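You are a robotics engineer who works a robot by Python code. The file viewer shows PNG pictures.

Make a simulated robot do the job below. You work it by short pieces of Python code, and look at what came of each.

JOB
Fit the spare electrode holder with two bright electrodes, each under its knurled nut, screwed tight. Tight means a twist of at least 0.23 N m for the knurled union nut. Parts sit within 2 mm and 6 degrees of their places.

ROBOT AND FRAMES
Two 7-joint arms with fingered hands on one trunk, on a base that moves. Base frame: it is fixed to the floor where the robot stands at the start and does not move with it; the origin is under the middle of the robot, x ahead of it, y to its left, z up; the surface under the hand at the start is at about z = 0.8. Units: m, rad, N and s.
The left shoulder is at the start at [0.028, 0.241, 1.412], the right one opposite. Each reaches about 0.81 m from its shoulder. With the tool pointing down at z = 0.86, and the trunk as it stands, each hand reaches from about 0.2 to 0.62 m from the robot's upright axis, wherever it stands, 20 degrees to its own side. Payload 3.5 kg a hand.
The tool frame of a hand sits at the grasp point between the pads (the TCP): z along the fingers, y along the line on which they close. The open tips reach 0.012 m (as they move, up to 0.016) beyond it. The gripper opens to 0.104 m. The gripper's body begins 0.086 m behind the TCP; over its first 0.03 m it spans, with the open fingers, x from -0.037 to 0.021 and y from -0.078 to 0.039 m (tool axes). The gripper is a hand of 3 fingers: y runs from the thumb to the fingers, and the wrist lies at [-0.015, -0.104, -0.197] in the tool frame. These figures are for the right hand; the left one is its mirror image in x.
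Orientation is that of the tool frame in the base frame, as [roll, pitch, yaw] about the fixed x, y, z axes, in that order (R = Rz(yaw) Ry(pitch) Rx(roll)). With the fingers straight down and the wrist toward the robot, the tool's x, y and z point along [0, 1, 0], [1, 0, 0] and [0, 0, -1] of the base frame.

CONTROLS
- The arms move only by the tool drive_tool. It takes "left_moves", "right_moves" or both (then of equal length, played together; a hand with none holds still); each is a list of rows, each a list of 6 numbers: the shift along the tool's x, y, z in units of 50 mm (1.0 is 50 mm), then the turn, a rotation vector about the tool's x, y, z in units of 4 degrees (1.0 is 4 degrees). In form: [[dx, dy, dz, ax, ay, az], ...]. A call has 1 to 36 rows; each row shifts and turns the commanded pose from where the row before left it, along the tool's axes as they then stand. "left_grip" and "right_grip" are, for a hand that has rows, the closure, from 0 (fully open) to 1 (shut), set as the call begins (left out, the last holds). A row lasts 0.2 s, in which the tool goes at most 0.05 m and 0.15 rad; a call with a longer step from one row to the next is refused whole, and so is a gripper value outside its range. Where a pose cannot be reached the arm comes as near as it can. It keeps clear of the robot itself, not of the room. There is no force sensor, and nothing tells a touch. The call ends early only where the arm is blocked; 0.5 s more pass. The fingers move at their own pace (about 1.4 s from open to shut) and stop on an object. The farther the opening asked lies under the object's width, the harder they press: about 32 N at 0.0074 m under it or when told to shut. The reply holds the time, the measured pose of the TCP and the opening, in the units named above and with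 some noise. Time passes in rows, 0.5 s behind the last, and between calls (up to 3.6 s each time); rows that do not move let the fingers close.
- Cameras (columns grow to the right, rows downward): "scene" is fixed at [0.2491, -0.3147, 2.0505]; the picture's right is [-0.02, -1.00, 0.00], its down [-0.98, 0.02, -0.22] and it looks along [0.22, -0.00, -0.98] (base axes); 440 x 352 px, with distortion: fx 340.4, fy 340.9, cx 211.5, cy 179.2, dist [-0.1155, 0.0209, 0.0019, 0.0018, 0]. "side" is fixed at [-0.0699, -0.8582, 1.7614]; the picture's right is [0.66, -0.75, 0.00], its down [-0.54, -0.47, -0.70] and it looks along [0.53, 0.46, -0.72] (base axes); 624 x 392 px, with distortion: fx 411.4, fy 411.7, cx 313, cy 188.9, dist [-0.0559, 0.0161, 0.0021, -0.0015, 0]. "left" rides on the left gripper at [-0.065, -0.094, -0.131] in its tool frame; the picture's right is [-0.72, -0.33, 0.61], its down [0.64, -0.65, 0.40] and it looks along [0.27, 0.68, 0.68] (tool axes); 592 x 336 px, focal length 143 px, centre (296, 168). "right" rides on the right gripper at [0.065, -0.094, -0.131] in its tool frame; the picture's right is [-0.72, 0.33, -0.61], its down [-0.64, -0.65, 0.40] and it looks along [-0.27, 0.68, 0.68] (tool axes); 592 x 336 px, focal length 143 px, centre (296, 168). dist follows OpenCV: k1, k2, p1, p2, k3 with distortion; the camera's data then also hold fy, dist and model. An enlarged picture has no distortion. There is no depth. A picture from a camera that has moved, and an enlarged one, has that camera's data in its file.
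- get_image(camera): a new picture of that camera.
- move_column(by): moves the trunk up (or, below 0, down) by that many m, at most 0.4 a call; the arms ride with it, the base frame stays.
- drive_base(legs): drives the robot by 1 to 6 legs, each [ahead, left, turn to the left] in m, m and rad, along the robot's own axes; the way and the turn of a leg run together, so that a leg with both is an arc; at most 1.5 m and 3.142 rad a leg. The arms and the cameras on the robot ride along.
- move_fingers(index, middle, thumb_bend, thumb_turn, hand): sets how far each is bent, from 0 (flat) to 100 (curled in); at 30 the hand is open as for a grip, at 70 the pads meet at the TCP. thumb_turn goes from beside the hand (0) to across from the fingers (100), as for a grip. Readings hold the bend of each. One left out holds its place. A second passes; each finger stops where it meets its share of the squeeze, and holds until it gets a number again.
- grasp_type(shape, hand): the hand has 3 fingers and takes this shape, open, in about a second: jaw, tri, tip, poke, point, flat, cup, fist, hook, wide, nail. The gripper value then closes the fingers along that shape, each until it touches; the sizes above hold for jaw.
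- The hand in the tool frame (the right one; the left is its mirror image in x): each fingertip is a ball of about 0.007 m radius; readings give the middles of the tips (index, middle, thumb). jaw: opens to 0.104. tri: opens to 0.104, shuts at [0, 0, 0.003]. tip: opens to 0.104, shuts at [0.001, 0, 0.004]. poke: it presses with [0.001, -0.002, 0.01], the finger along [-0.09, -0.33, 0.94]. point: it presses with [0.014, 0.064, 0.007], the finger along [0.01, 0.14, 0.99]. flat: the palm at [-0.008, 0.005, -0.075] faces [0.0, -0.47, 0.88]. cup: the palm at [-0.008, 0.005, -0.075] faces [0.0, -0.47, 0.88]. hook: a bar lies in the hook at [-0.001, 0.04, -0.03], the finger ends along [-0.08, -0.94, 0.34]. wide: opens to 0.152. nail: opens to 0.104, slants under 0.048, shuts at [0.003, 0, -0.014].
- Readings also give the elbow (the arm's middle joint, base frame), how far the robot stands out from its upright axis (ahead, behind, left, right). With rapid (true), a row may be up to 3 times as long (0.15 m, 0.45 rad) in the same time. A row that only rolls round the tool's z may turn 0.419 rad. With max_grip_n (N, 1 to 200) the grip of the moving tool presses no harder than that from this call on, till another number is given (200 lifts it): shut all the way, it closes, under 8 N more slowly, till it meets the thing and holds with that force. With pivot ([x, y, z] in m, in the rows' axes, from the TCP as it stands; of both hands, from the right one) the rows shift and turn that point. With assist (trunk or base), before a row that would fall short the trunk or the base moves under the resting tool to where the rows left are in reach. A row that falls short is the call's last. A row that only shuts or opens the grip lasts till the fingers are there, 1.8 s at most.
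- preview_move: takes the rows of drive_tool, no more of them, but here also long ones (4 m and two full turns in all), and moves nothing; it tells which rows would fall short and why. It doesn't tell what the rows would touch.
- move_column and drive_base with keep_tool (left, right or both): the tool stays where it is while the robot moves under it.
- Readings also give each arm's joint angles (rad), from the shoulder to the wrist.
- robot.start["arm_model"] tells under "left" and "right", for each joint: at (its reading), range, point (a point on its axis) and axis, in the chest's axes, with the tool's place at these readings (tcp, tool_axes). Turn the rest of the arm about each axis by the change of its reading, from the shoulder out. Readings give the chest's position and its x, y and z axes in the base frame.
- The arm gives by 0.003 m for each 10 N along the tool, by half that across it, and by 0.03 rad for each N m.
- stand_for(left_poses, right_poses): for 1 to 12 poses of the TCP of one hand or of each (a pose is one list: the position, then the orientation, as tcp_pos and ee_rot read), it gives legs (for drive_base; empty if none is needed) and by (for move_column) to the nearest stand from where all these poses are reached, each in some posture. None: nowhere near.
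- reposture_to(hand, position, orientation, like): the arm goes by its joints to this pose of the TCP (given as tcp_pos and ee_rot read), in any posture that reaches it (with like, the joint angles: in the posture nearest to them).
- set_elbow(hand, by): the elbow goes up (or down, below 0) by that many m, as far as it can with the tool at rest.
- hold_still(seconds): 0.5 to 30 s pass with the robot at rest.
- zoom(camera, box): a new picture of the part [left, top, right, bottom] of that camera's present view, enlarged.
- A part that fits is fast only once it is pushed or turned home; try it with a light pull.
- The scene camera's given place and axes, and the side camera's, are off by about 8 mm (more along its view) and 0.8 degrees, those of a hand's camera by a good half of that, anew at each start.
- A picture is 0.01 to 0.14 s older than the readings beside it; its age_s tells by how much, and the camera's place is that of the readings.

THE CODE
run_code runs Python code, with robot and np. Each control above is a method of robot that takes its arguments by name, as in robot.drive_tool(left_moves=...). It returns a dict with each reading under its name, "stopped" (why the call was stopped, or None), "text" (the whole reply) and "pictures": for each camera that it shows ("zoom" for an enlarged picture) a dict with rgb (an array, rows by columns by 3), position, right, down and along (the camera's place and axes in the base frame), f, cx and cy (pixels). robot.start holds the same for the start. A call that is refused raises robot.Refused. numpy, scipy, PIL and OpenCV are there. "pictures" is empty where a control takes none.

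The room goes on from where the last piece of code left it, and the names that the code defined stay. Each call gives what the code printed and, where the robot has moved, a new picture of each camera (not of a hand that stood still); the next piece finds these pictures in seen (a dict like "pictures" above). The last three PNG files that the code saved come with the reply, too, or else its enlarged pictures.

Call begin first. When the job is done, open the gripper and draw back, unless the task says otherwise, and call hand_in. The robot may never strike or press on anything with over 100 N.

Request:
begin()

```text
The code runs in /workdir/runs/start0.
time_s: 0.0
left_tcp_pos: [0.3463, -0.0002, 1.0884]
left_ee_rot: [-3.141, 0.0, 1.571]
left_width: 0.1035
left_shape: jaw
left_bend: [30.0, 30.0, 30.0, 97.0]
left_fingertips: [[-0.0059, 0.0574, 0.0029], [0.011, 0.0589, 0.0042], [0.0003, -0.0593, 0.0024]]
left_joint angles: [0.232, -0.063, -0.862, 2.114, -0.38, -1.843, 0.695]
left_elbow: [0.1064, 0.199, 1.1236]
right_tcp_pos: [0.3633, -0.303, 1.0663]
right_ee_rot: [3.141, 0.001, 1.57]
right_width: 0.1037
right_shape: jaw
right_bend: [30.0, 30.0, 30.0, 97.0]
right_fingertips: [[0.0055, 0.0583, 0.0038], [-0.0109, 0.0595, 0.0043], [-0.0003, -0.0592, 0.0025]]
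right_joint angles: [-0.147, 0.588, 0.019, 2.321, 0.41, -1.433, 0.379]
right_elbow: [0.0142, -0.4073, 1.1592]
trunk travel left (down, up): [-0.507, 0.247]
robot x, y, heading: [0.0024, 0.0038, -0.001]
stands out: [0.438, 0.24, 0.302, 0.48]
chest position: [0.0072, 0.0001, 1.4118]
chest axes: [[0.9998, 0.0, -0.021], [0.0, 1.0, 0.0], [0.021, 0.0, 0.9998]]
at 0 s; pictures: scene, right, left, side
```

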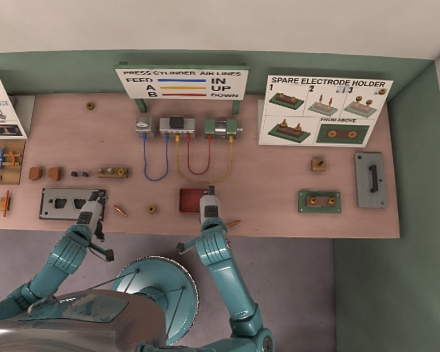

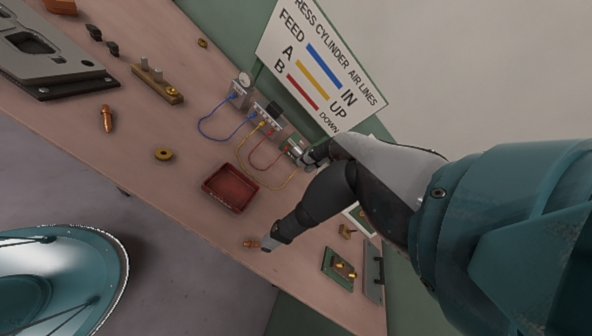

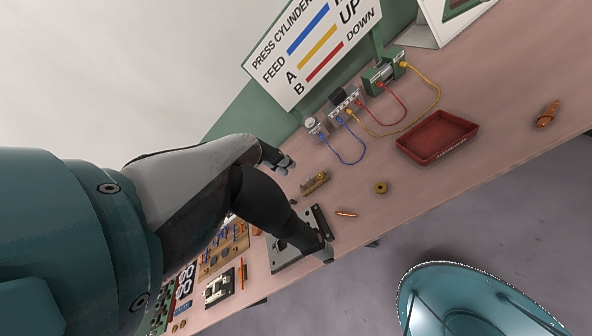

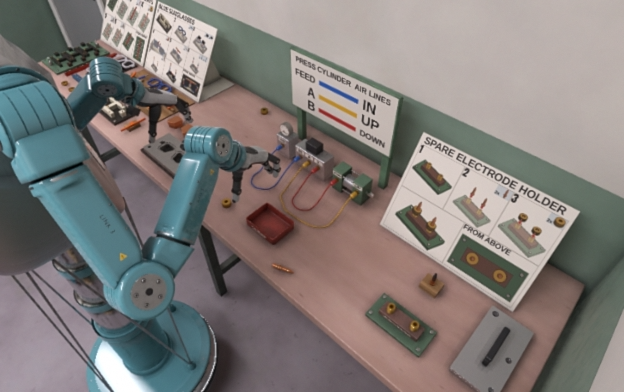

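```python
print(robot.start.keys())
from PIL import Image
def save(p,name,scale=1):
    im=Image.fromarray(np.asarray(p['rgb']).astype(np.uint8))
    if scale!=1: im=im.resize((int(im.width*scale),int(im.height*scale)),Image.LANCZOS)
    im.save(name)
r=robot.zoom(camera='side',box=[380,130,580,310]); save(r['pictures']['zoom'],'a.png')
print({k:(v.shape if k=='rgb' else v) for k,v in r['pictures']['zoom'].items()})
r=robot.zoom(camera='scene',box=[255,70,395,150]); save(r['pictures']['zoom'],'b.png')
r=robot.zoom(camera='side',box=[350,260,500,370]); save(r['pictures']['zoom'],'c.png')
```

```text
dict_keys(['stopped', 'text', 'time_s', 'left_tcp_pos', 'left_ee_rot', 'left_width', 'left_shape', 'left_bend', 'left_fingertips', 'left_joint angles', 'left_elbow', 'right_tcp_pos', 'right_ee_rot', 'right_width', 'right_shape', 'right_bend', 'right_fingertips', 'right_joint angles', 'right_elbow', 'trunk travel left (down, up)', 'robot x, y, heading', 'stands out', 'chest position', 'chest axes', 'pictures', 'arm_model'])
{'position': array([-0.0699, -0.8582,  1.7614]), 'right': array([ 0.6566, -0.7542,  0.    ]), 'down': array([-0.5396, -0.4698, -0.6986]), 'along': array([ 0.5269,  0.4587, -0.7155]), 'f': 865.8, 'cx': -47.6, 'cy': 127.8, 'age_s': 0.063, 'rgb': (388, 624, 3)}
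at 0 s; pictures: a.png, b.png, c.png
```

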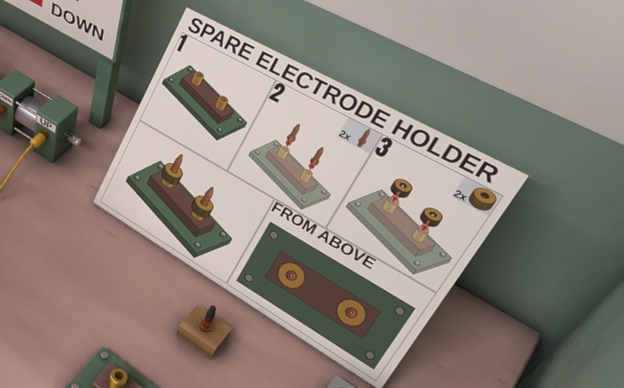

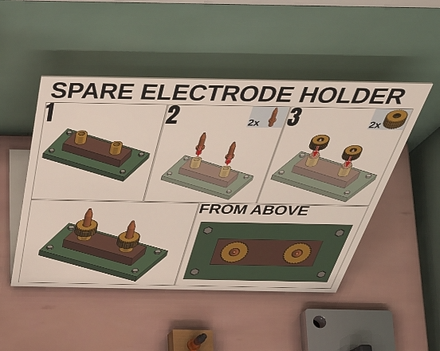

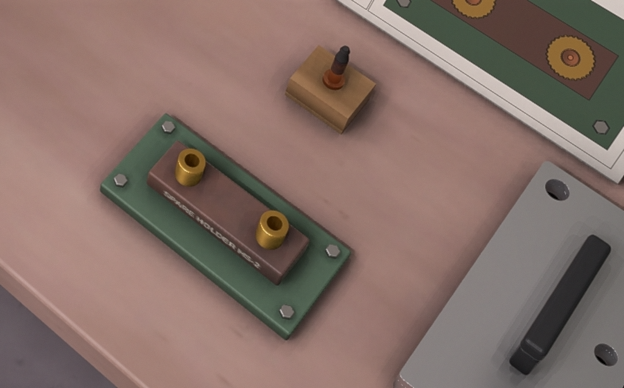

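```python
r=robot.zoom(camera='scene',box=[90,155,170,225]); save(r['pictures']['zoom'],'a.png',2)
r=robot.zoom(camera='scene',box=[55,80,135,140]); save(r['pictures']['zoom'],'b.png',2)
r=robot.zoom(camera='scene',box=[170,175,260,245]); save(r['pictures']['zoom'],'c.png',2)
print(robot.start['arm_model'])
print({c:{k:(v.shape if k=='rgb' else v) for k,v in p.items()} for c,p in robot.start['pictures'].items()})
```

```text
{'left': {'at': [0.23161, -0.06283, -0.86219, 2.11307, -0.37996, -1.84324, 0.69482], 'range': [[-1.15192, 2.96706], [-0.40143, 2.56563], [-2.56563, 2.56563], [0.03491, 2.51327], [-2.86234, 2.86234], [-2.00713, 2.00713], [-3.00197, 3.00197]], 'point': [[0.02, 0.1735, 0.0], [0.02, 0.2405, 0.0], [0.0407, 0.2348, -0.0879], [0.107, 0.1998, -0.2873], [0.1588, 0.1321, -0.2487], [0.2373, 0.0154, -0.1221], [0.2714, 0.0154, -0.1653]], 'axis': [[0.0, -1.0, 0.0], [0.9733, 0.0, 0.2295], [-0.229, 0.0628, 0.9714], [-0.7484, -0.6495, -0.1345], [-0.4149, 0.6166, -0.669], [-0.5031, -0.7682, -0.396], [-0.6184, 0.0, 0.7858]], 'slides': [False, False, False, False, False, False, False], 'tcp': [0.3459, 0.0003, -0.3171], 'tool_axes': [[0.0, 1.0, 0.0], [0.9998, 0.0, 0.021], [0.021, 0.0, -0.9998]]}, 'right': {'at': [-0.14731, 0.58748, 0.01955, 2.32059, 0.40945, -1.43326, 0.37804], 'range': [[-1.15192, 2.96706], [-0.40143, 2.56563], [-2.56563, 2.56563], [0.03491, 2.51327], [-2.86234, 2.86234], [-2.00713, 2.00713], [-3.00197, 3.00197]], 'point': [[0.02, -0.1735, 0.0], [0.02, -0.2405, 0.0], [0.0089, -0.2907, -0.0745], [0.0116, -0.4082, -0.2522], [0.1004, -0.3875, -0.2311], [0.2534, -0.3183, -0.1437], [0.2875, -0.3183, -0.1869]], 'axis': [[0.0, -1.0, 0.0], [-0.9892, 0.0, 0.1468], [-0.1222, -0.5543, -0.8233], [0.0621, -0.8321, 0.5511], [0.8082, 0.3659, 0.4615], [0.2901, -0.9293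, 0.2288], [0.6186, -0.0003, -0.7857]], 'slides': [False, False, False, False, False, False, False], 'tcp': [0.362, -0.3033, -0.3387], 'tool_axes': [[0.0, 1.0, -0.0004], [0.9998, 0.0, 0.0211], [0.0211, -0.0004, -0.9998]]}}
{'scene': {'position': array([ 0.2491, -0.3147,  2.0505]), 'right': array([-0.0225, -0.9997,  0.    ]), 'down': array([-0.9756,  0.0219, -0.2184]), 'along': array([ 0.2184, -0.0049, -0.9759]), 'f': 340.4, 'cx': 211.5, 'cy': 179.2, 'fy': 340.9, 'dist': array([-0.1155,  0.0209,  0.0019,  0.0018,  0.    ]), 'model': 'radial', 'age_s': 0.088, 'rgb': (352, 440, 3)}, 'right': {'position': array([ 0.2679, -0.2382,  1.1976]), 'right': array([ 0.3283, -0.7168,  0.6152]), 'down': array([-0.6521, -0.6432, -0.4013]), 'along': array([ 0.6833, -0.2694, -0.6786]), 'f': 143.0, 'cx': 296.0, 'cy': 168.0, 'age_s': 0.032, 'rgb': (336, 592, 3)}, 'left': {'position': array([ 0.2513, -0.0649,  1.2188]), 'right': array([-0.3271, -0.7182, -0.6142]), 'down': array([-0.6514,  0.6421, -0.404 ]), 'along': array([ 0.6846,  0.268 , -0.6779]), 'f': 143.0, 'cx': 296.0, 'cy': 168.0, 'age_s': 0.031, 'rgb': (336, 592, 3)}, 'side': {'position': array([-0.0699, -0.8582,  1.7614]), 'right': array([ 0.6566, -0.7542,  0.    ]), 'down': array([-0.5396, -0.4698, -0.6986]), 'along': array([ 0.5269,  0.4587, -0.7155]), 'f': 411.4, 'cx': 313.0, 'cy': 188.9, 'fy': 411.7, 'dist': array([-0.0559,  0.0161,  0.0021, -0.0015,  0.    ]), 'model': 'radial', 'age_s': 0.063, 'rgb': (392, 624, 3)}}
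at 0 s; pictures: a.png, b.png, c.png
```

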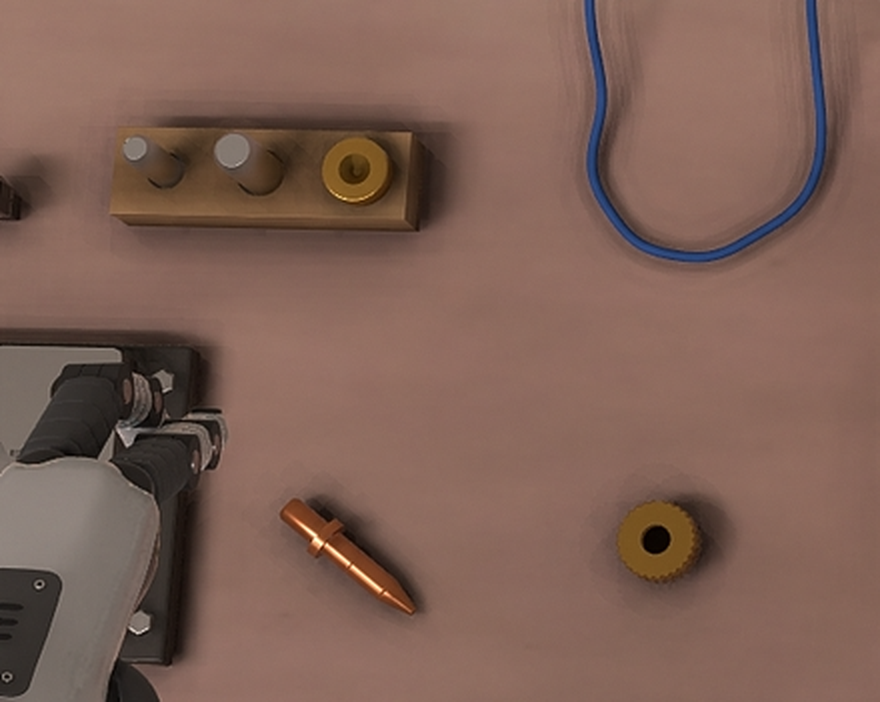

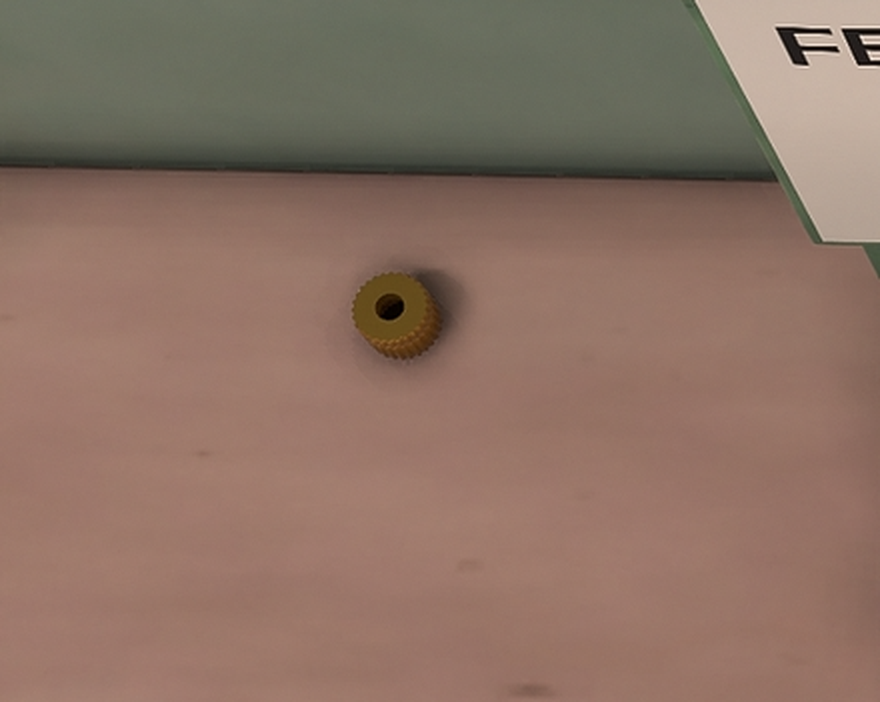

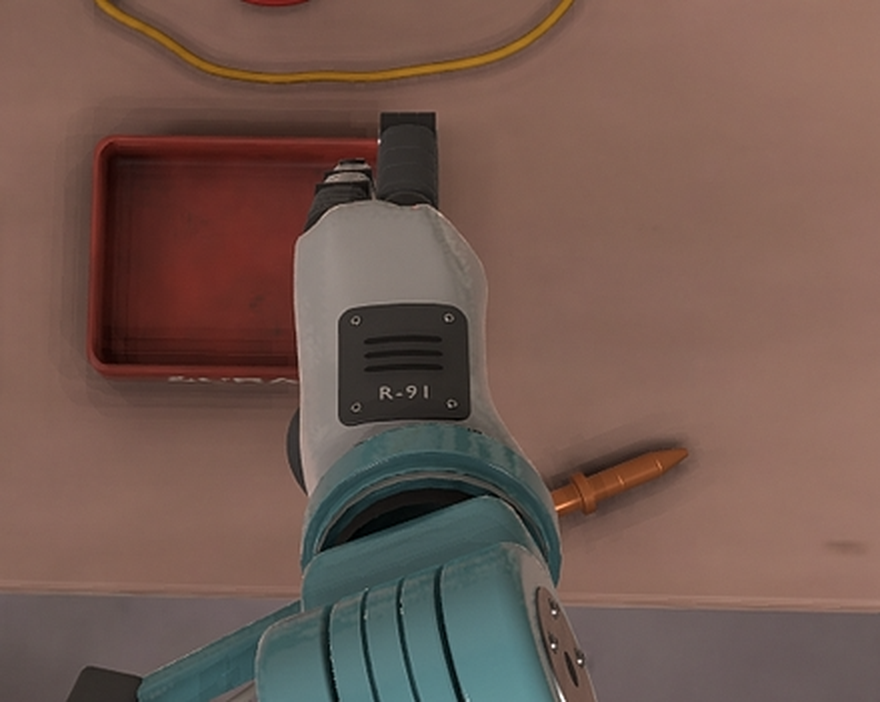

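```python
lib = r'''
import numpy as np, cv2
from PIL import Image, ImageDraw
from scipy.spatial.transform import Rotation as Rot
np.set_printoptions(precision=4, suppress=True, linewidth=160)
def save(p,name,scale=1):
    a=p['rgb'] if isinstance(p,dict) else p
    im=Image.fromarray(np.asarray(a).astype(np.uint8))
    if scale!=1: im=im.resize((int(im.width*scale),int(im.height*scale)),Image.LANCZOS)
    im.save(name)
def camR(p):
    M=np.array([p['right'],p['down'],p['along']],float).T
    u,s,vt=np.linalg.svd(M); return u@vt
def ray(p,u,v):
    fy=p.get('fy',p['f'])
    if 'dist' in p and p['dist'] is not None:
        K=np.array([[p['f'],0,p['cx']],[0,fy,p['cy']],[0,0,1.]])
        xy=cv2.undistortPoints(np.array([[[u,v]]],float),K,np.array(p['dist'],float))[0,0]
    else: xy=[(u-p['cx'])/p['f'],(v-p['cy'])/fy]
    d=camR(p)@np.array([xy[0],xy[1],1.]); return np.array(p['position'],float),d/np.linalg.norm(d)
def proj(p,X):
    X=np.atleast_2d(X); c=(X-np.array(p['position']))@camR(p); x=c[:,0]/c[:,2]; y=c[:,1]/c[:,2]
    if 'dist' in p and p['dist'] is not None:
        k1,k2,p1,p2,k3=p['dist']; r2=x*x+y*y; g=1+k1*r2+k2*r2*r2+k3*r2**3
        x,y=x*g+2*p1*x*y+p2*(r2+2*x*x), y*g+p1*(r2+2*y*y)+2*p2*x*y
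    return np.squeeze(np.stack([p['f']*x+p['cx'],p.get('fy',p['f'])*y+p['cy']],1))
def onz(p,u,v,z):
    o,d=ray(p,u,v); return o+d*(z-o[2])/d[2]
def tri(rays):
    A=np.zeros((3,3)); b=np.zeros(3)
    for o,d in rays:
        M=np.eye(3)-np.outer(d,d); A+=M; b+=M@o
    X=np.linalg.solve(A,b)
    return X,np.array([np.linalg.norm((np.eye(3)-np.outer(d,d))@(X-o)) for o,d in rays])
def RM(e): return Rot.from_euler('xyz',e).as_matrix()
def EU(R): return Rot.from_matrix(R).as_euler('xyz')
def rv(v): return Rot.from_rotvec(v).as_matrix()
def Rz(deg): return rv([0,0,np.radians(deg)])
def Ry(deg): return rv([0,np.radians(deg),0])
def Rx(deg): return rv([np.radians(deg),0,0])
RDOWN=np.array([[0,1,0],[1,0,0],[0,0,-1.]]).T
'''
open('lib.py','w').write(lib); exec(lib)
P0=robot.start['pictures']
def zoomat(cam,X,half,ref=None):
    ref=ref or P0[cam]
    u,v=proj(ref,X); H,W=ref['rgb'].shape[:2]
    hw=half; hh=half*H/W
    u=min(max(u,hw),W-hw); v=min(max(v,hh),H-hh)
    return robot.zoom(camera=cam,box=[float(u-hw),float(v-hh),float(u+hw),float(v+hh)])['pictures']['zoom']
for n,a,b in [('nut1',(152,209),(227,203)),('nut2',(90,105),(264,110)),('el2tip',(240,221),(293,271)),('sockL',(311,200),(391,305)),('sockR',(330,201),(415,324))]:
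    print(n,tri([ray(P0['scene'],*a),ray(P0['side'],*b)]))
for uv in [(399,238),(388,96),(230,236),(0,229),(335,300),(335,245)]:
    print(uv,onz(P0['scene'],*uv,0.8),onz(P0['scene'],*uv,0))
z1=zoomat('scene',[0.42,-0.71,0.83],36); save(z1,'a.png',2)
z2=zoomat('side',[0.42,-0.71,0.83],50); save(z2,'b.png',2)
print(z1['f'],z2['f'])
```

```text
nut1 (array([ 0.4107, -0.0967,  0.8188]), array([0.0087, 0.0087]))
nut2 (array([0.8212, 0.1566, 0.8355]), array([0.011, 0.011]))
el2tip (array([ 0.3631, -0.4173,  0.817 ]), array([0.0058, 0.0058]))
sockL (array([ 0.4327, -0.6769,  0.845 ]), array([0.0018, 0.0018]))
sockR (array([ 0.4281, -0.7477,  0.8441]), array([0.001, 0.001]))
(399, 238) [ 0.2882 -1.019   0.8   ] [ 0.3131 -1.4695  0.    ]
(388, 96) [ 0.8664 -1.0597  0.8   ] [ 1.2613 -1.5363  0.    ]
(230, 236) [ 0.3161 -0.3835  0.8   ] [ 0.3589 -0.4275  0.    ]
(0, 229) [0.3532 0.4944 0.8   ] [0.4197 1.012  0.    ]
(335, 300) [ 0.0775 -0.7522  0.8   ] [-0.0323 -1.0321  0.    ]
(335, 245) [ 0.2721 -0.7682  0.8   ] [ 0.2868 -1.0584  0.    ]
2005.2 2474.8
at 0 s; pictures: a.png, b.png
```

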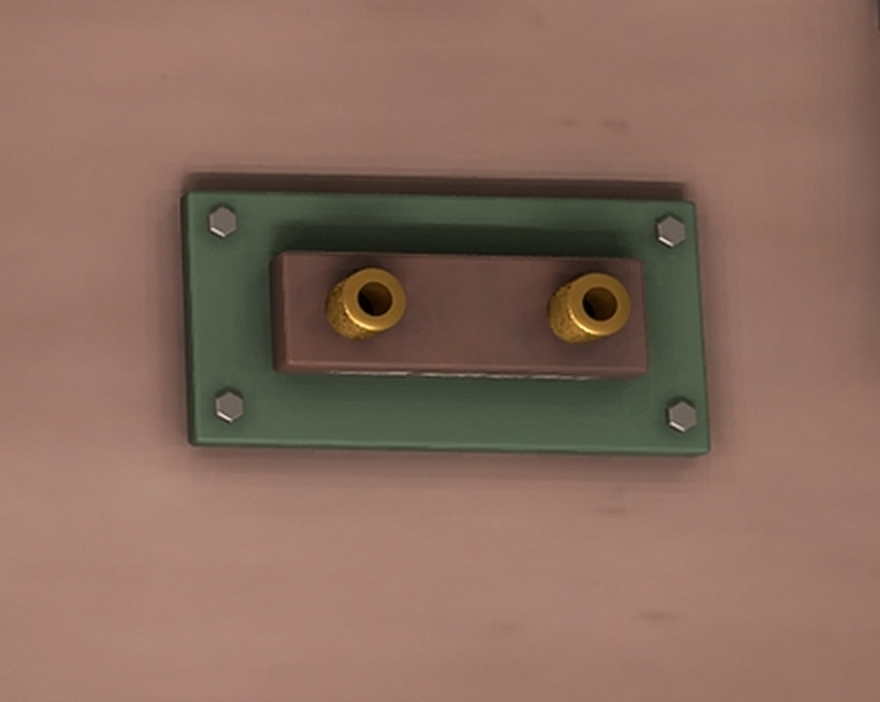

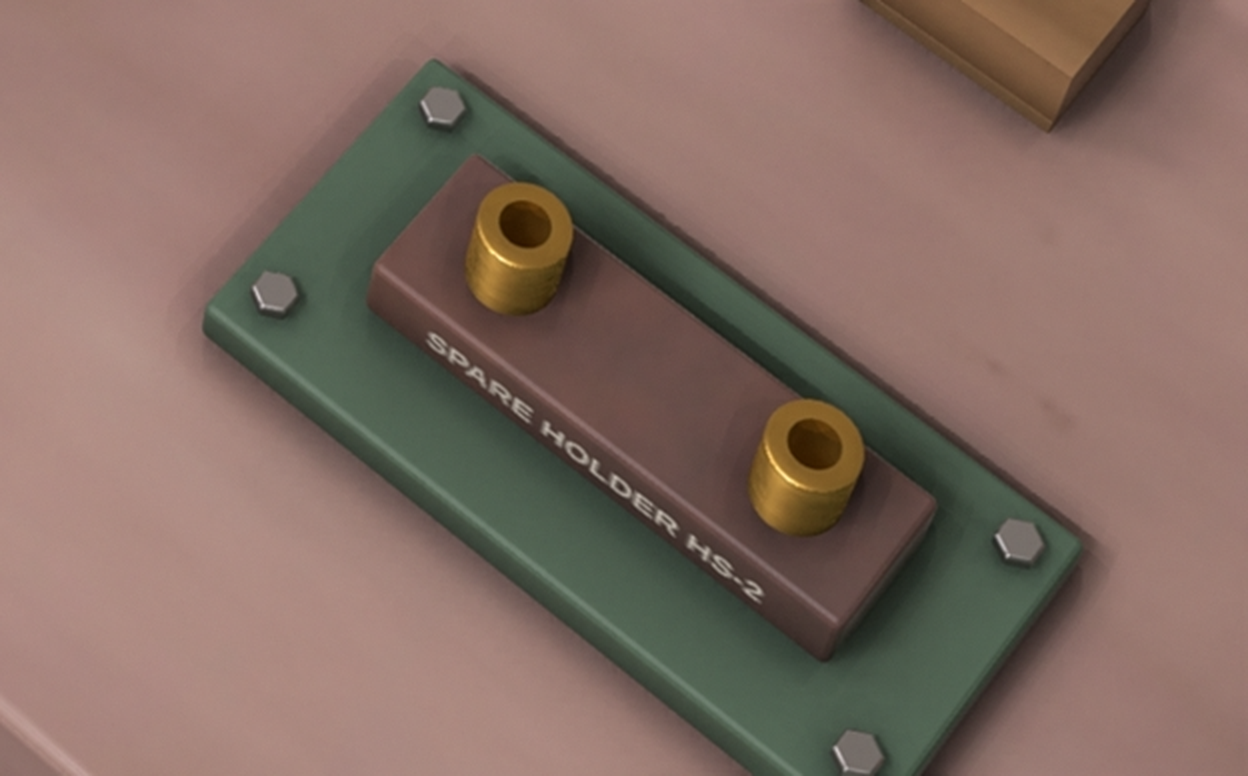

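```python
lib2 = r'''
LAST=dict(robot.start)
CMD={}
def upd(r):
    global LAST
    if 'right_tcp_pos' in r: LAST=r
    return r
def pose(h,r=None):
    r=r or LAST
    return np.array(r[h+'_tcp_pos'],float),RM(r[h+'_ee_rot'])
def sync(h=None):
    for k in ([h] if h else ['left','right']): CMD[k]=pose(k)
def mkrows(p0,R0,wps,step=0.03,rstep=0.11,rollstep=None):
    rows=[]
    for p1,R1 in wps:
        p1=np.array(p1,float); w=Rot.from_matrix(R0.T@R1).as_rotvec()
        n=max(1,int(np.ceil(max(np.linalg.norm(p1-p0)/step,np.linalg.norm(w)/rstep)-1e-9)))
        Rc=R0.copy()
        for i in range(n):
            d=Rc.T@((p1-p0)/n)
            rows.append([float(x) for x in list(d/0.05)+list(np.degrees(w/n)/4)])
            Rc=Rc@rv(w/n)
        p0,R0=p1,R1
    return rows
def status(h,r=None):
    r=r or LAST
    p,R=pose(h,r); s=f"t={r['time_s']} {h} p={p} e={np.degrees(EU(R)).round(1)} w={r[h+'_width']} q={np.array(r[h+'_joint angles']).round(2)}"
    if h in CMD:
        s+=f" | err mm {((p-CMD[h][0])*1000).round(1)} deg {np.degrees(Rot.from_matrix(R@CMD[h][1].T).as_rotvec()).round(2)}"
    if r.get('stopped'): s+=' STOPPED: '+str(r['stopped'])
    print(s)
def path(h,wps,step=0.03,rstep=0.11,grip=None,quiet=False,**kw):
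    p0,R0=CMD[h]
    rows=mkrows(p0,R0,wps,step,rstep)
    for i in range(0,len(rows),36):
        a={h+'_moves':rows[i:i+36]}
        if grip is not None: a[h+'_grip']=float(grip)
        r=upd(robot.drive_tool(**a,**kw))
        if r['stopped']:
            CMD[h]=(np.array(wps[-1][0],float),wps[-1][1]); status(h); sync(h); return r
    CMD[h]=(np.array(wps[-1][0],float),wps[-1][1])
    if not quiet: status(h)
    return r
def goto(h,p=None,R=None,**kw):
    return path(h,[(CMD[h][0] if p is None else p,CMD[h][1] if R is None else R)],**kw)
def by(h,d,**kw): return goto(h,CMD[h][0]+np.array(d,float),**kw)
def prev(h,wps,step=0.15,rstep=0.35):
    rows=mkrows(*CMD[h],wps,step,rstep)
    r=robot.preview_move(**{h+'_moves':rows}); print(r['text']); return r
def grip(h,g,n=1,**kw):
    r=upd(robot.drive_tool(**{h+'_moves':[[0]*6]*n,h+'_grip':float(g)},**kw)); status(h); print('  tips',np.array(r[h+'_fingertips']).round(4).tolist(),'bend',r[h+'_bend']); return r
'''
open('lib2.py','w').write(lib2); exec(lib2)
A=[]
for i in range(6):
    r=upd(robot.hold_still(seconds=0.5)); A.append(list(r['right_tcp_pos'])+list(r['right_ee_rot'])+[r['right_width']]+list(r['robot x, y, heading']))
print(np.array(A)); print(r['text']); sync()
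print(robot.stand_for(right_poses=[[0.82,0.157,0.82,np.pi,0,np.pi/2]])['text'])
print(robot.stand_for(left_poses=[[0.82,0.157,0.82,np.pi,0,np.pi/2]])['text'])
print(robot.stand_for(right_poses=[[0.43,-0.71,0.85,np.pi,0,np.pi/2]])['text'])
```

```text
[[ 0.3634 -0.303   1.0663  3.141   0.001   1.57    0.1037  0.0024  0.0038 -0.001 ]
 [ 0.3633 -0.303   1.0663  3.141   0.001   1.57    0.1037  0.0024  0.0038 -0.001 ]
 [ 0.3633 -0.303   1.0663  3.141   0.001   1.57    0.1037  0.0024  0.0038 -0.001 ]
 [ 0.3633 -0.303   1.0663  3.141   0.001   1.57    0.1037  0.0024  0.0038 -0.001 ]
 [ 0.3633 -0.303   1.0663  3.141   0.001   1.57    0.1037  0.0024  0.0038 -0.001 ]
 [ 0.3633 -0.303   1.0663  3.141   0.001   1.57    0.1037  0.0024  0.0038 -0.001 ]]
time_s: 3.1
left_tcp_pos: [0.3463, -0.0002, 1.0884]
left_ee_rot: [-3.141, 0.0, 1.571]
left_width: 0.1035
left_shape: jaw
left_bend: [30.0, 30.0, 30.0, 97.0]
left_fingertips: [[-0.0059, 0.0574, 0.0029], [0.011, 0.0589, 0.0042], [0.0003, -0.0593, 0.0024]]
left_joint angles: [0.232, -0.063, -0.862, 2.114, -0.38, -1.843, 0.695]
left_elbow: [0.1064, 0.199, 1.1236]
right_tcp_pos: [0.3633, -0.303, 1.0663]
right_ee_rot: [3.141, 0.001, 1.57]
right_width: 0.1037
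right_shape: jaw
right_bend: [30.0, 30.0, 30.0, 97.0]
right_fingertips: [[0.0055, 0.0583, 0.0038], [-0.0109, 0.0595, 0.0043], [-0.0003, -0.0592, 0.0025]]
right_joint angles: [-0.147, 0.588, 0.019, 2.321, 0.41, -1.433, 0.379]
right_elbow: [0.0142, -0.4073, 1.1592]
trunk travel left (down, up): [-0.507, 0.247]
robot x, y, heading: [0.0024, 0.0038, -0.001]
stands out: [0.438, 0.24, 0.302, 0.48]
chest position: [0.0072, 0.0001, 1.4118]
chest axes: [[0.9998, 0.0, -0.021], [0.0, 1.0, 0.0], [0.021, 0.0, 0.9998]]
legs: [[0.075, 0.075, 0.0], [0.0, 0.0, 0.524]]
by: -0.4
legs: [[0.225, -0.075, 0.0]]
by: -0.2
legs: [[0.0, -0.15, 0.0]]
by: -0.2
at 3 s; pictures: scene, side
```

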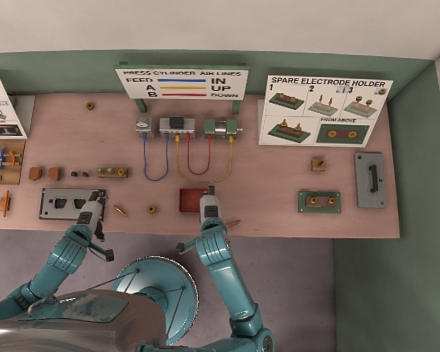

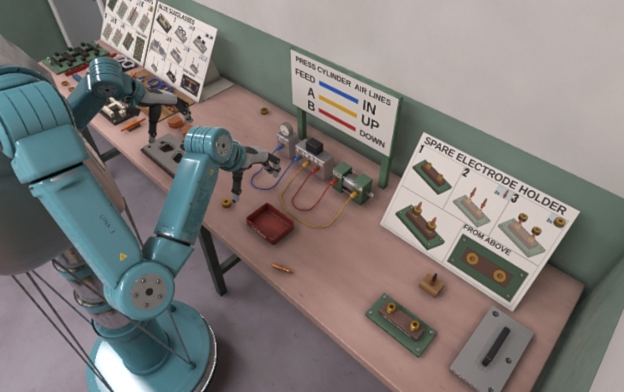

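```python
lib3 = r'''
from scipy.optimize import least_squares
AM=robot.start['arm_model']
def fk(h,q,full=False):
    m=AM[h]; R=np.eye(3); t=np.zeros(3); pts=[]
    for i in range(7):
        a=np.array(m['axis'][i]); a=a/np.linalg.norm(a); c=np.array(m['point'][i])
        pts.append(R@c+t)
        Ri=rv(a*(q[i]-m['at'][i])); t=t+R@(c-Ri@c); R=R@Ri
    p=R@np.array(m['tcp'])+t; Rt=R@np.array(m['tool_axes']).T
    return (p,Rt,np.array(pts)) if full else (p,Rt)
def chest(r=None):
    r=r or LAST
    return np.array(r['chest position']),np.array(r['chest axes']).T
def ik(h,p,R,q0,ch=None,margin=0.05,wq=1e-3):
    cp,cR=ch or chest(); pl=cR.T@(np.array(p)-cp); Rl=cR.T@R
    rg=np.array(AM[h]['range']); lo=rg[:,0]+margin; hi=rg[:,1]-margin
    q0=np.clip(np.array(q0,float),lo+1e-4,hi-1e-4)
    def f(q):
        a,b=fk(h,q); return np.r_[(a-pl)*5,Rot.from_matrix(b@Rl.T).as_rotvec(),wq*(q-q0)]
    s=least_squares(f,q0,bounds=(lo,hi),max_nfev=60)
    return s.x,np.linalg.norm(s.fun[:6])
'''
open('lib3.py','w').write(lib3); exec(lib3)
q=LAST['right_joint angles']; cp,cR=chest(); p,R,pts=fk('right',q,True); print(cp+cR@p, EU(cR@R)); print(cp+pts@cR.T)
import time; t0=time.time()
# yaw range for screwing, by stand
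for (bx,by_,dz) in [(0,-0.45,0),(0,-0.45,-0.1),(0,-0.6,-0.1),(0,-0.3,-0.1),(-0.1,-0.45,-0.1),(0.05,-0.45,-0.1)]:
    ch=(np.array([bx+0.007,by_,1.412+dz]),cR); ok=[]
    for sgn in (1,-1):
        qq=q
        for a in range(0,200,15):
            qq,e=ik('right',[0.43,-0.71,0.845],Rz(sgn*a)@RDOWN,qq,ch)
            if e>0.01: break
            ok.append(sgn*a)
    print(bx,by_,dz,min(ok) if ok else None,max(ok) if ok else None)
print(time.time()-t0)
```

```text
[ 0.3621 -0.3029  1.0657] [ 3.1411 -0.0003  1.5711]
[[ 0.0272 -0.1734  1.4114]
 [ 0.0272 -0.2404  1.4114]
 [ 0.0146 -0.2906  1.3371]
 [ 0.0136 -0.4082  1.1595]
 [ 0.1028 -0.3874  1.1787]
 [ 0.2575 -0.3181  1.2629]
 [ 0.2907 -0.318   1.219 ]]
0 -0.45 0 -120 90
0 -0.45 -0.1 -180 180
0 -0.6 -0.1 -135 150
0 -0.3 -0.1 -165 105
-0.1 -0.45 -0.1 -90 75
0.05 -0.45 -0.1 -135 195
23.999675750732422
at 3 s; pictures: none, as the robot has not moved
```

```python
r=upd(robot.move_column(by=-0.15,keep_tool='both')); print(r['text'])
status('left'); status('right')
zl=robot.zoom(camera='left',box=[230,110,430,290])['pictures']['zoom']; save(zl,'a.png',1.5)
z2=zoomat('side',[0.36,-0.39,0.81],50); save(z2,'b.png',2)
```

```text
time_s: 4.1
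left_tcp_pos: [0.3462, -0.0002, 1.0888]
left_ee_rot: [-3.141, 0.0, 1.571]
left_width: 0.1035
left_shape: jaw
left_bend: [30.0, 30.0, 30.0, 97.0]
left_fingertips: [[-0.0059, 0.0574, 0.0029], [0.011, 0.0589, 0.0042], [0.0003, -0.0593, 0.0024]]
left_joint angles: [0.258, -0.086, -0.859, 2.142, -0.384, -1.899, 0.672]
left_elbow: [0.1154, 0.1937, 1.108]
left hand out of reach, approached as far as the arm can: row 1
right_tcp_pos: [0.3631, -0.303, 1.0666]
right_ee_rot: [3.139, 0.003, 1.57]
right_width: 0.1037
right_shape: jaw
right_bend: [30.0, 30.0, 30.0, 97.0]
right_fingertips: [[0.0055, 0.0583, 0.0038], [-0.0109, 0.0595, 0.0043], [-0.0003, -0.0592, 0.0025]]
right_joint angles: [-0.12, 0.602, 0.035, 2.358, 0.438, -1.489, 0.391]
right_elbow: [0.0218, -0.4107, 1.1477]
trunk travel left (down, up): [-0.489, 0.265]
robot x, y, heading: [0.0024, 0.0038, -0.001]
stands out: [0.438, 0.24, 0.301, 0.485]
chest position: [0.0088, -0.0003, 1.3969]
chest axes: [[0.9997, 0.0, -0.0251], [0.0, 1.0, -0.0001], [0.0251, 0.0001, 0.9997]]
t=4.1 left p=[ 0.3462 -0.0002  1.0888] e=[-180.    0.   90.] w=0.1035 q=[ 0.26 -0.09 -0.86  2.14 -0.38 -1.9   0.67] | err mm [-0.1  0.   0.4] deg [0. 0. 0.]
t=4.1 right p=[ 0.3631 -0.303   1.0666] e=[179.9   0.2  90. ] w=0.1037 q=[-0.12  0.6   0.04  2.36  0.44 -1.49  0.39] | err mm [-0.2  0.   0.3] deg [-0.11 -0.11  0.  ]
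at 4 s; pictures: scene, side, a.png, b.png
```

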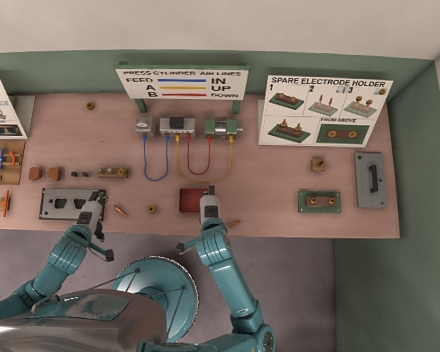

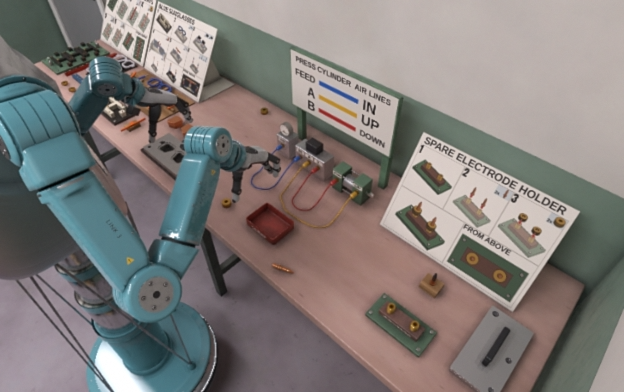

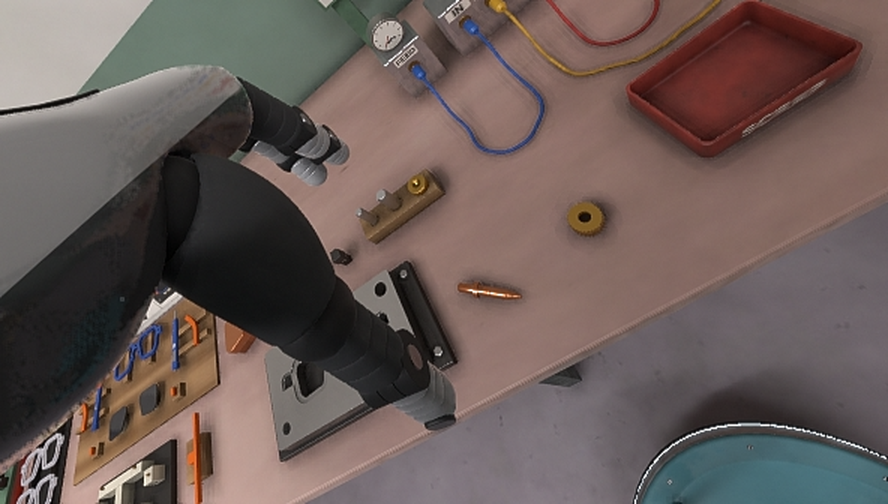

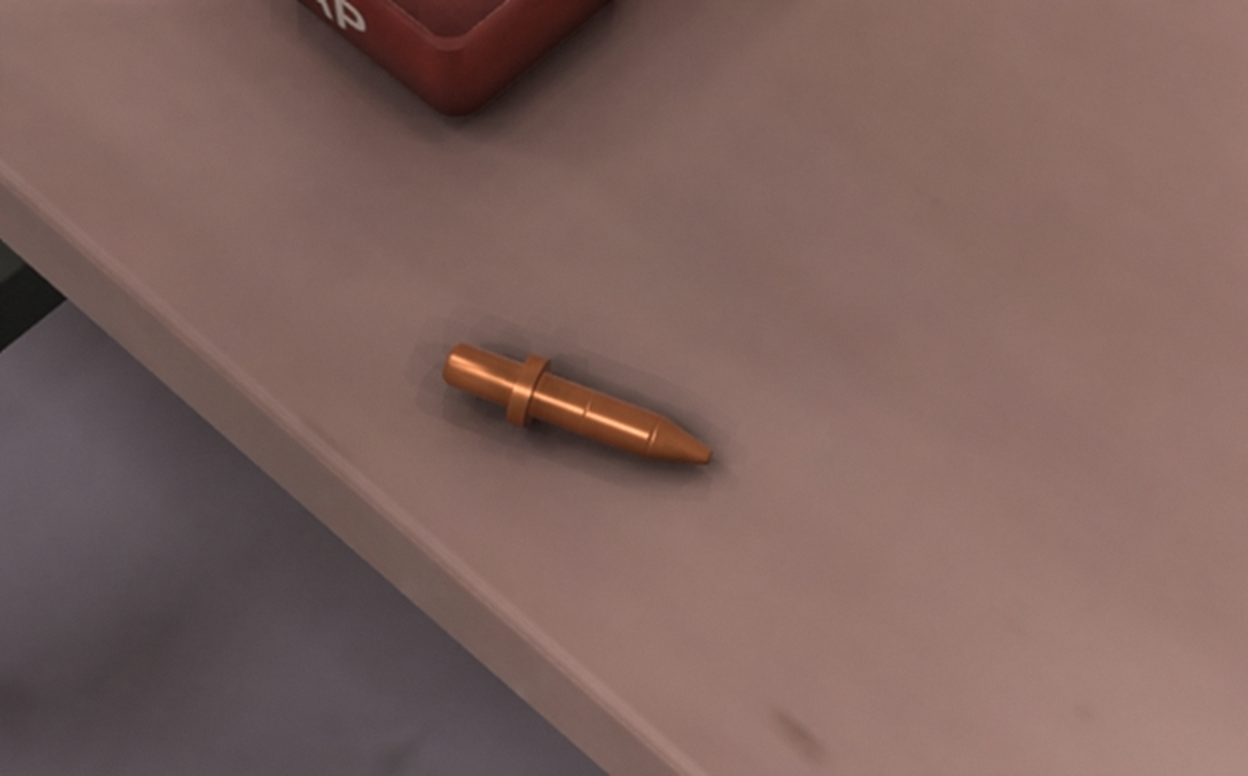

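```python
sync()
goto('left',[0.42,0.05,1.0],RDOWN)
goto('right',[0.42,-0.42,1.0],RDOWN)
r=upd(robot.move_column(by=-0.12,keep_tool='both')); print(r['text'])
status('left'); status('right')
```

```text
t=5.5 left p=[0.4202 0.0495 0.9993] e=[-179.9    0.    90. ] w=0.1035 q=[ 0.36  0.18 -0.83  1.87 -0.11 -1.53  0.84] | err mm [ 0.2 -0.5 -0.7] deg [-0.    0.09  0.01]
t=6.9 right p=[ 0.4197 -0.4193  1.0025] e=[-179.7   -0.3   90.1] w=0.1037 q=[-0.06  0.7   0.13  1.84  0.68 -1.13  0.08] | err mm [-0.3  0.7  2.5] deg [0.29 0.26 0.07]
time_s: 9.3
left_tcp_pos: [0.4202, 0.0498, 1.0004]
left_ee_rot: [-3.141, 0.0, 1.571]
left_width: 0.1035
left_shape: jaw
left_bend: [30.0, 30.0, 30.0, 97.0]
left_fingertips: [[-0.0059, 0.0574, 0.0029], [0.011, 0.0589, 0.0042], [0.0003, -0.0593, 0.0024]]
left_joint angles: [0.559, 0.096, -0.764, 2.14, -0.049, -1.955, 0.75]
left_elbow: [0.2061, 0.2489, 1.0164]
right_tcp_pos: [0.4202, -0.419, 1.0012]
right_ee_rot: [-3.138, -0.003, 1.572]
right_width: 0.1037
right_shape: jaw
right_bend: [30.0, 30.0, 30.0, 97.0]
right_fingertips: [[0.0055, 0.0583, 0.0038], [-0.0109, 0.0595, 0.0043], [-0.0003, -0.0592, 0.0025]]
right_joint angles: [0.019, 0.852, 0.297, 2.098, 0.841, -1.435, 0.216]
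right_elbow: [0.0631, -0.4703, 1.0831]
trunk travel left (down, up): [-0.369, 0.385]
robot x, y, heading: [0.0024, 0.0038, -0.001]
stands out: [0.496, 0.24, 0.323, 0.544]
chest position: [0.027, -0.0004, 1.2759]
chest axes: [[0.997, 0.0, -0.0775], [0.0, 1.0, 0.0], [0.0775, 0.0, 0.997]]
t=9.3 left p=[0.4202 0.0498 1.0004] e=[-180.    0.   90.] w=0.1035 q=[ 0.56  0.1  -0.76  2.14 -0.05 -1.96  0.75] | err mm [ 0.2 -0.2  0.4] deg [-0.    0.03  0.01]
t=9.3 right p=[ 0.4202 -0.419   1.0012] e=[-179.8   -0.2   90.1] w=0.1037 q=[ 0.02  0.85  0.3   2.1   0.84 -1.44  0.22] | err mm [0.2 1.  1.2] deg [0.17 0.21 0.07]
at 9 s; pictures: scene, right, left, side
```

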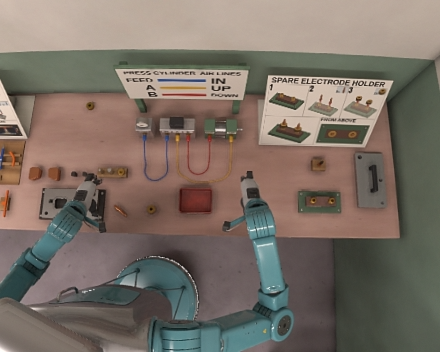

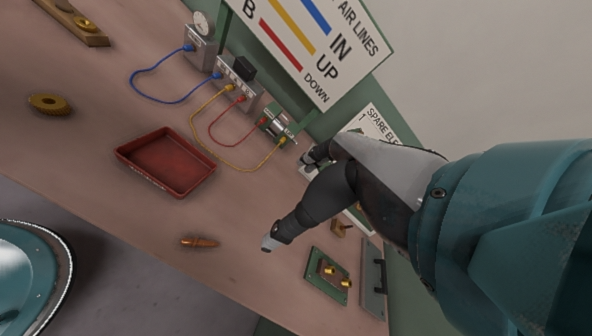

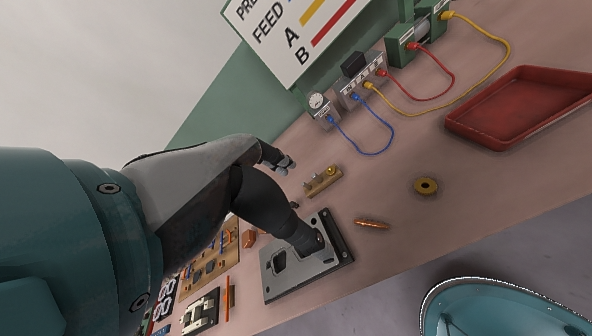

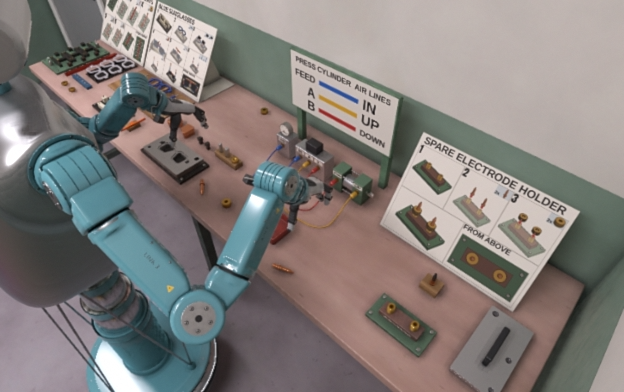

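```python
lib4 = r'''
from scipy import ndimage as ndi
CAL={c:np.zeros(7) for c in ['scene','side','left','right']}
def cor(p,cal=None):
    d=(cal or CAL)[p['cam']]; R=camR(p); Rn=R@rv(d[:3]); q=dict(p)
    q['position']=np.array(p['position'])+R@d[3:6]; q['right'],q['down'],q['along']=Rn.T
    q['f']=p['f']*(1+d[6])
    if 'fy' in p: q['fy']=p['fy']*(1+d[6])
    return q
def full(cam):
    p=dict(robot.get_image(camera=cam)['pictures'][cam]); p['cam']=cam; return p
def snap(cam,X,mag=6,ref=None):
    if ref is None:
        if cam in('scene','side'): ref=dict(P0[cam]); ref['cam']=cam
        else: ref=full(cam)
    u,v=proj(cor(ref),X); H,W=ref['rgb'].shape[:2]
    hw=W/2/mag; hh=H/2/mag
    u=min(max(u,hw),W-hw); v=min(max(v,hh),H-hh)
    p=dict(robot.zoom(camera=cam,box=[float(u-hw),float(v-hh),float(u+hw),float(v+hh)])['pictures']['zoom']); p['cam']=cam
    return p
def rect(p,X,half=0.025,res=0.0002,ex=(0,-1,0),ey=(-1,0,0)):
    """view of the plane through X; picture right = ex, down = ey"""
    n=int(round(half/res)); g=np.arange(-n,n+1)*res
    U,V=np.meshgrid(g,g); P=np.array(X)+U[...,None]*np.array(ex,float)+V[...,None]*np.array(ey,float)
    uv=proj(cor(p),P.reshape(-1,3)).reshape(U.shape+(2,)).astype(np.float32)
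    return cv2.remap(np.ascontiguousarray(p['rgb']).astype(np.uint8),uv[...,0],uv[...,1],cv2.INTER_CUBIC)
def montage(ims,name,cols=4,labels=None,scale=1):
    h=max(i.shape[0] for i in ims); w=max(i.shape[1] for i in ims); rows=(len(ims)+cols-1)//cols
    M=np.zeros((rows*(h+2),min(cols,len(ims))*(w+2),3),np.uint8)
    for k,i in enumerate(ims):
        i=np.ascontiguousarray(i).copy()
        if labels: cv2.putText(i,str(labels[k]),(3,13),cv2.FONT_HERSHEY_SIMPLEX,0.42,(255,255,0),1,cv2.LINE_AA)
        y=(k//cols)*(h+2); x=(k%cols)*(w+2); M[y:y+i.shape[0],x:x+i.shape[1]]=i
    save(M,name,scale)
def findcirc(p,X,rs,search=0.015,res=0.0002,sign=0,half=None):
    half=half or search+max(rs)+0.003
    im=rect(p,X,half,res); n=im.shape[0]//2
    g=ndi.gaussian_filter(np.sqrt(im.astype(float)+8),(1.2,1.2,0))
    gx=np.gradient(g,axis=1); gy=np.gradient(g,axis=0)
    th=np.linspace(0,2*np.pi,64,endpoint=False); c,s=np.cos(th),np.sin(th)
    def score(cx,cy,r):
        xs=cx[...,None]+r*c; ys=cy[...,None]+r*s
        tot=0
        for k in range(3):
            a=ndi.map_coordinates(gx[...,k],[ys,xs],order=1)*c+ndi.map_coordinates(gy[...,k],[ys,xs],order=1)*s
            tot=tot+(a*a if sign==0 else np.maximum(a*sign,0)**2)
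        return (tot**0.25).mean(-1)
    m=int(search/res); gg=np.arange(-m,m+1,2.0)+n; CX,CY=np.meshgrid(gg,gg); best=(-1,)
    for r in rs:
        S=score(CX,CY,r/res); i=np.unravel_index(S.argmax(),S.shape)
        if S[i]>best[0]: best=(S[i],CX[i],CY[i],r/res)
    for it in range(2):
        d=np.linspace(-2,2,9)/(1+3*it); CX,CY=np.meshgrid(best[1]+d,best[2]+d)
        for r in best[3]+d[::2]:
            S=score(CX,CY,r); i=np.unravel_index(S.argmax(),S.shape)
            if S[i]>best[0]: best=(S[i],CX[i],CY[i],r)
    sc,cx,cy,r=best
    Xf=np.array(X,float)+np.array([-(cy-n)*res,-(cx-n)*res,0])
    v=im.copy()
    for t in th[::4]: cv2.circle(v,(int(round(cx+r*np.cos(t))),int(round(cy+r*np.sin(t)))),1,(0,255,255),-1)
    cv2.circle(v,(int(round(cx)),int(round(cy))),1,(0,255,0),-1)
    return dict(X=Xf,uv=proj(cor(p),Xf),r=r*res,score=sc,im=v)
'''
open('lib4.py','w').write(lib4); exec(lib4)
LM={'nut1':[0.411,-0.097,0.819],'nut2':[0.821,0.157,0.825],'sockL':[0.433,-0.677,0.845],'sockR':[0.428,-0.748,0.845],'stud':[0.56,0.06,0.85]}
PICS=[]; ims=[]; lab=[]
for cam in ['scene','side','left','right']:
    for n,X in LM.items():
        if cam=='left' and n not in('nut1','stud'): continue
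        if cam=='right' and n not in('nut1','sockL'): continue
        p=snap(cam,X); p['tag']=n; PICS.append(p); ims.append(rect(p,X,0.05,0.0004)); lab.append(f'{len(PICS)-1} {cam} {n}')
montage(ims,'a.png',5,lab)
```

```text
at 9 s; pictures: a.png
```

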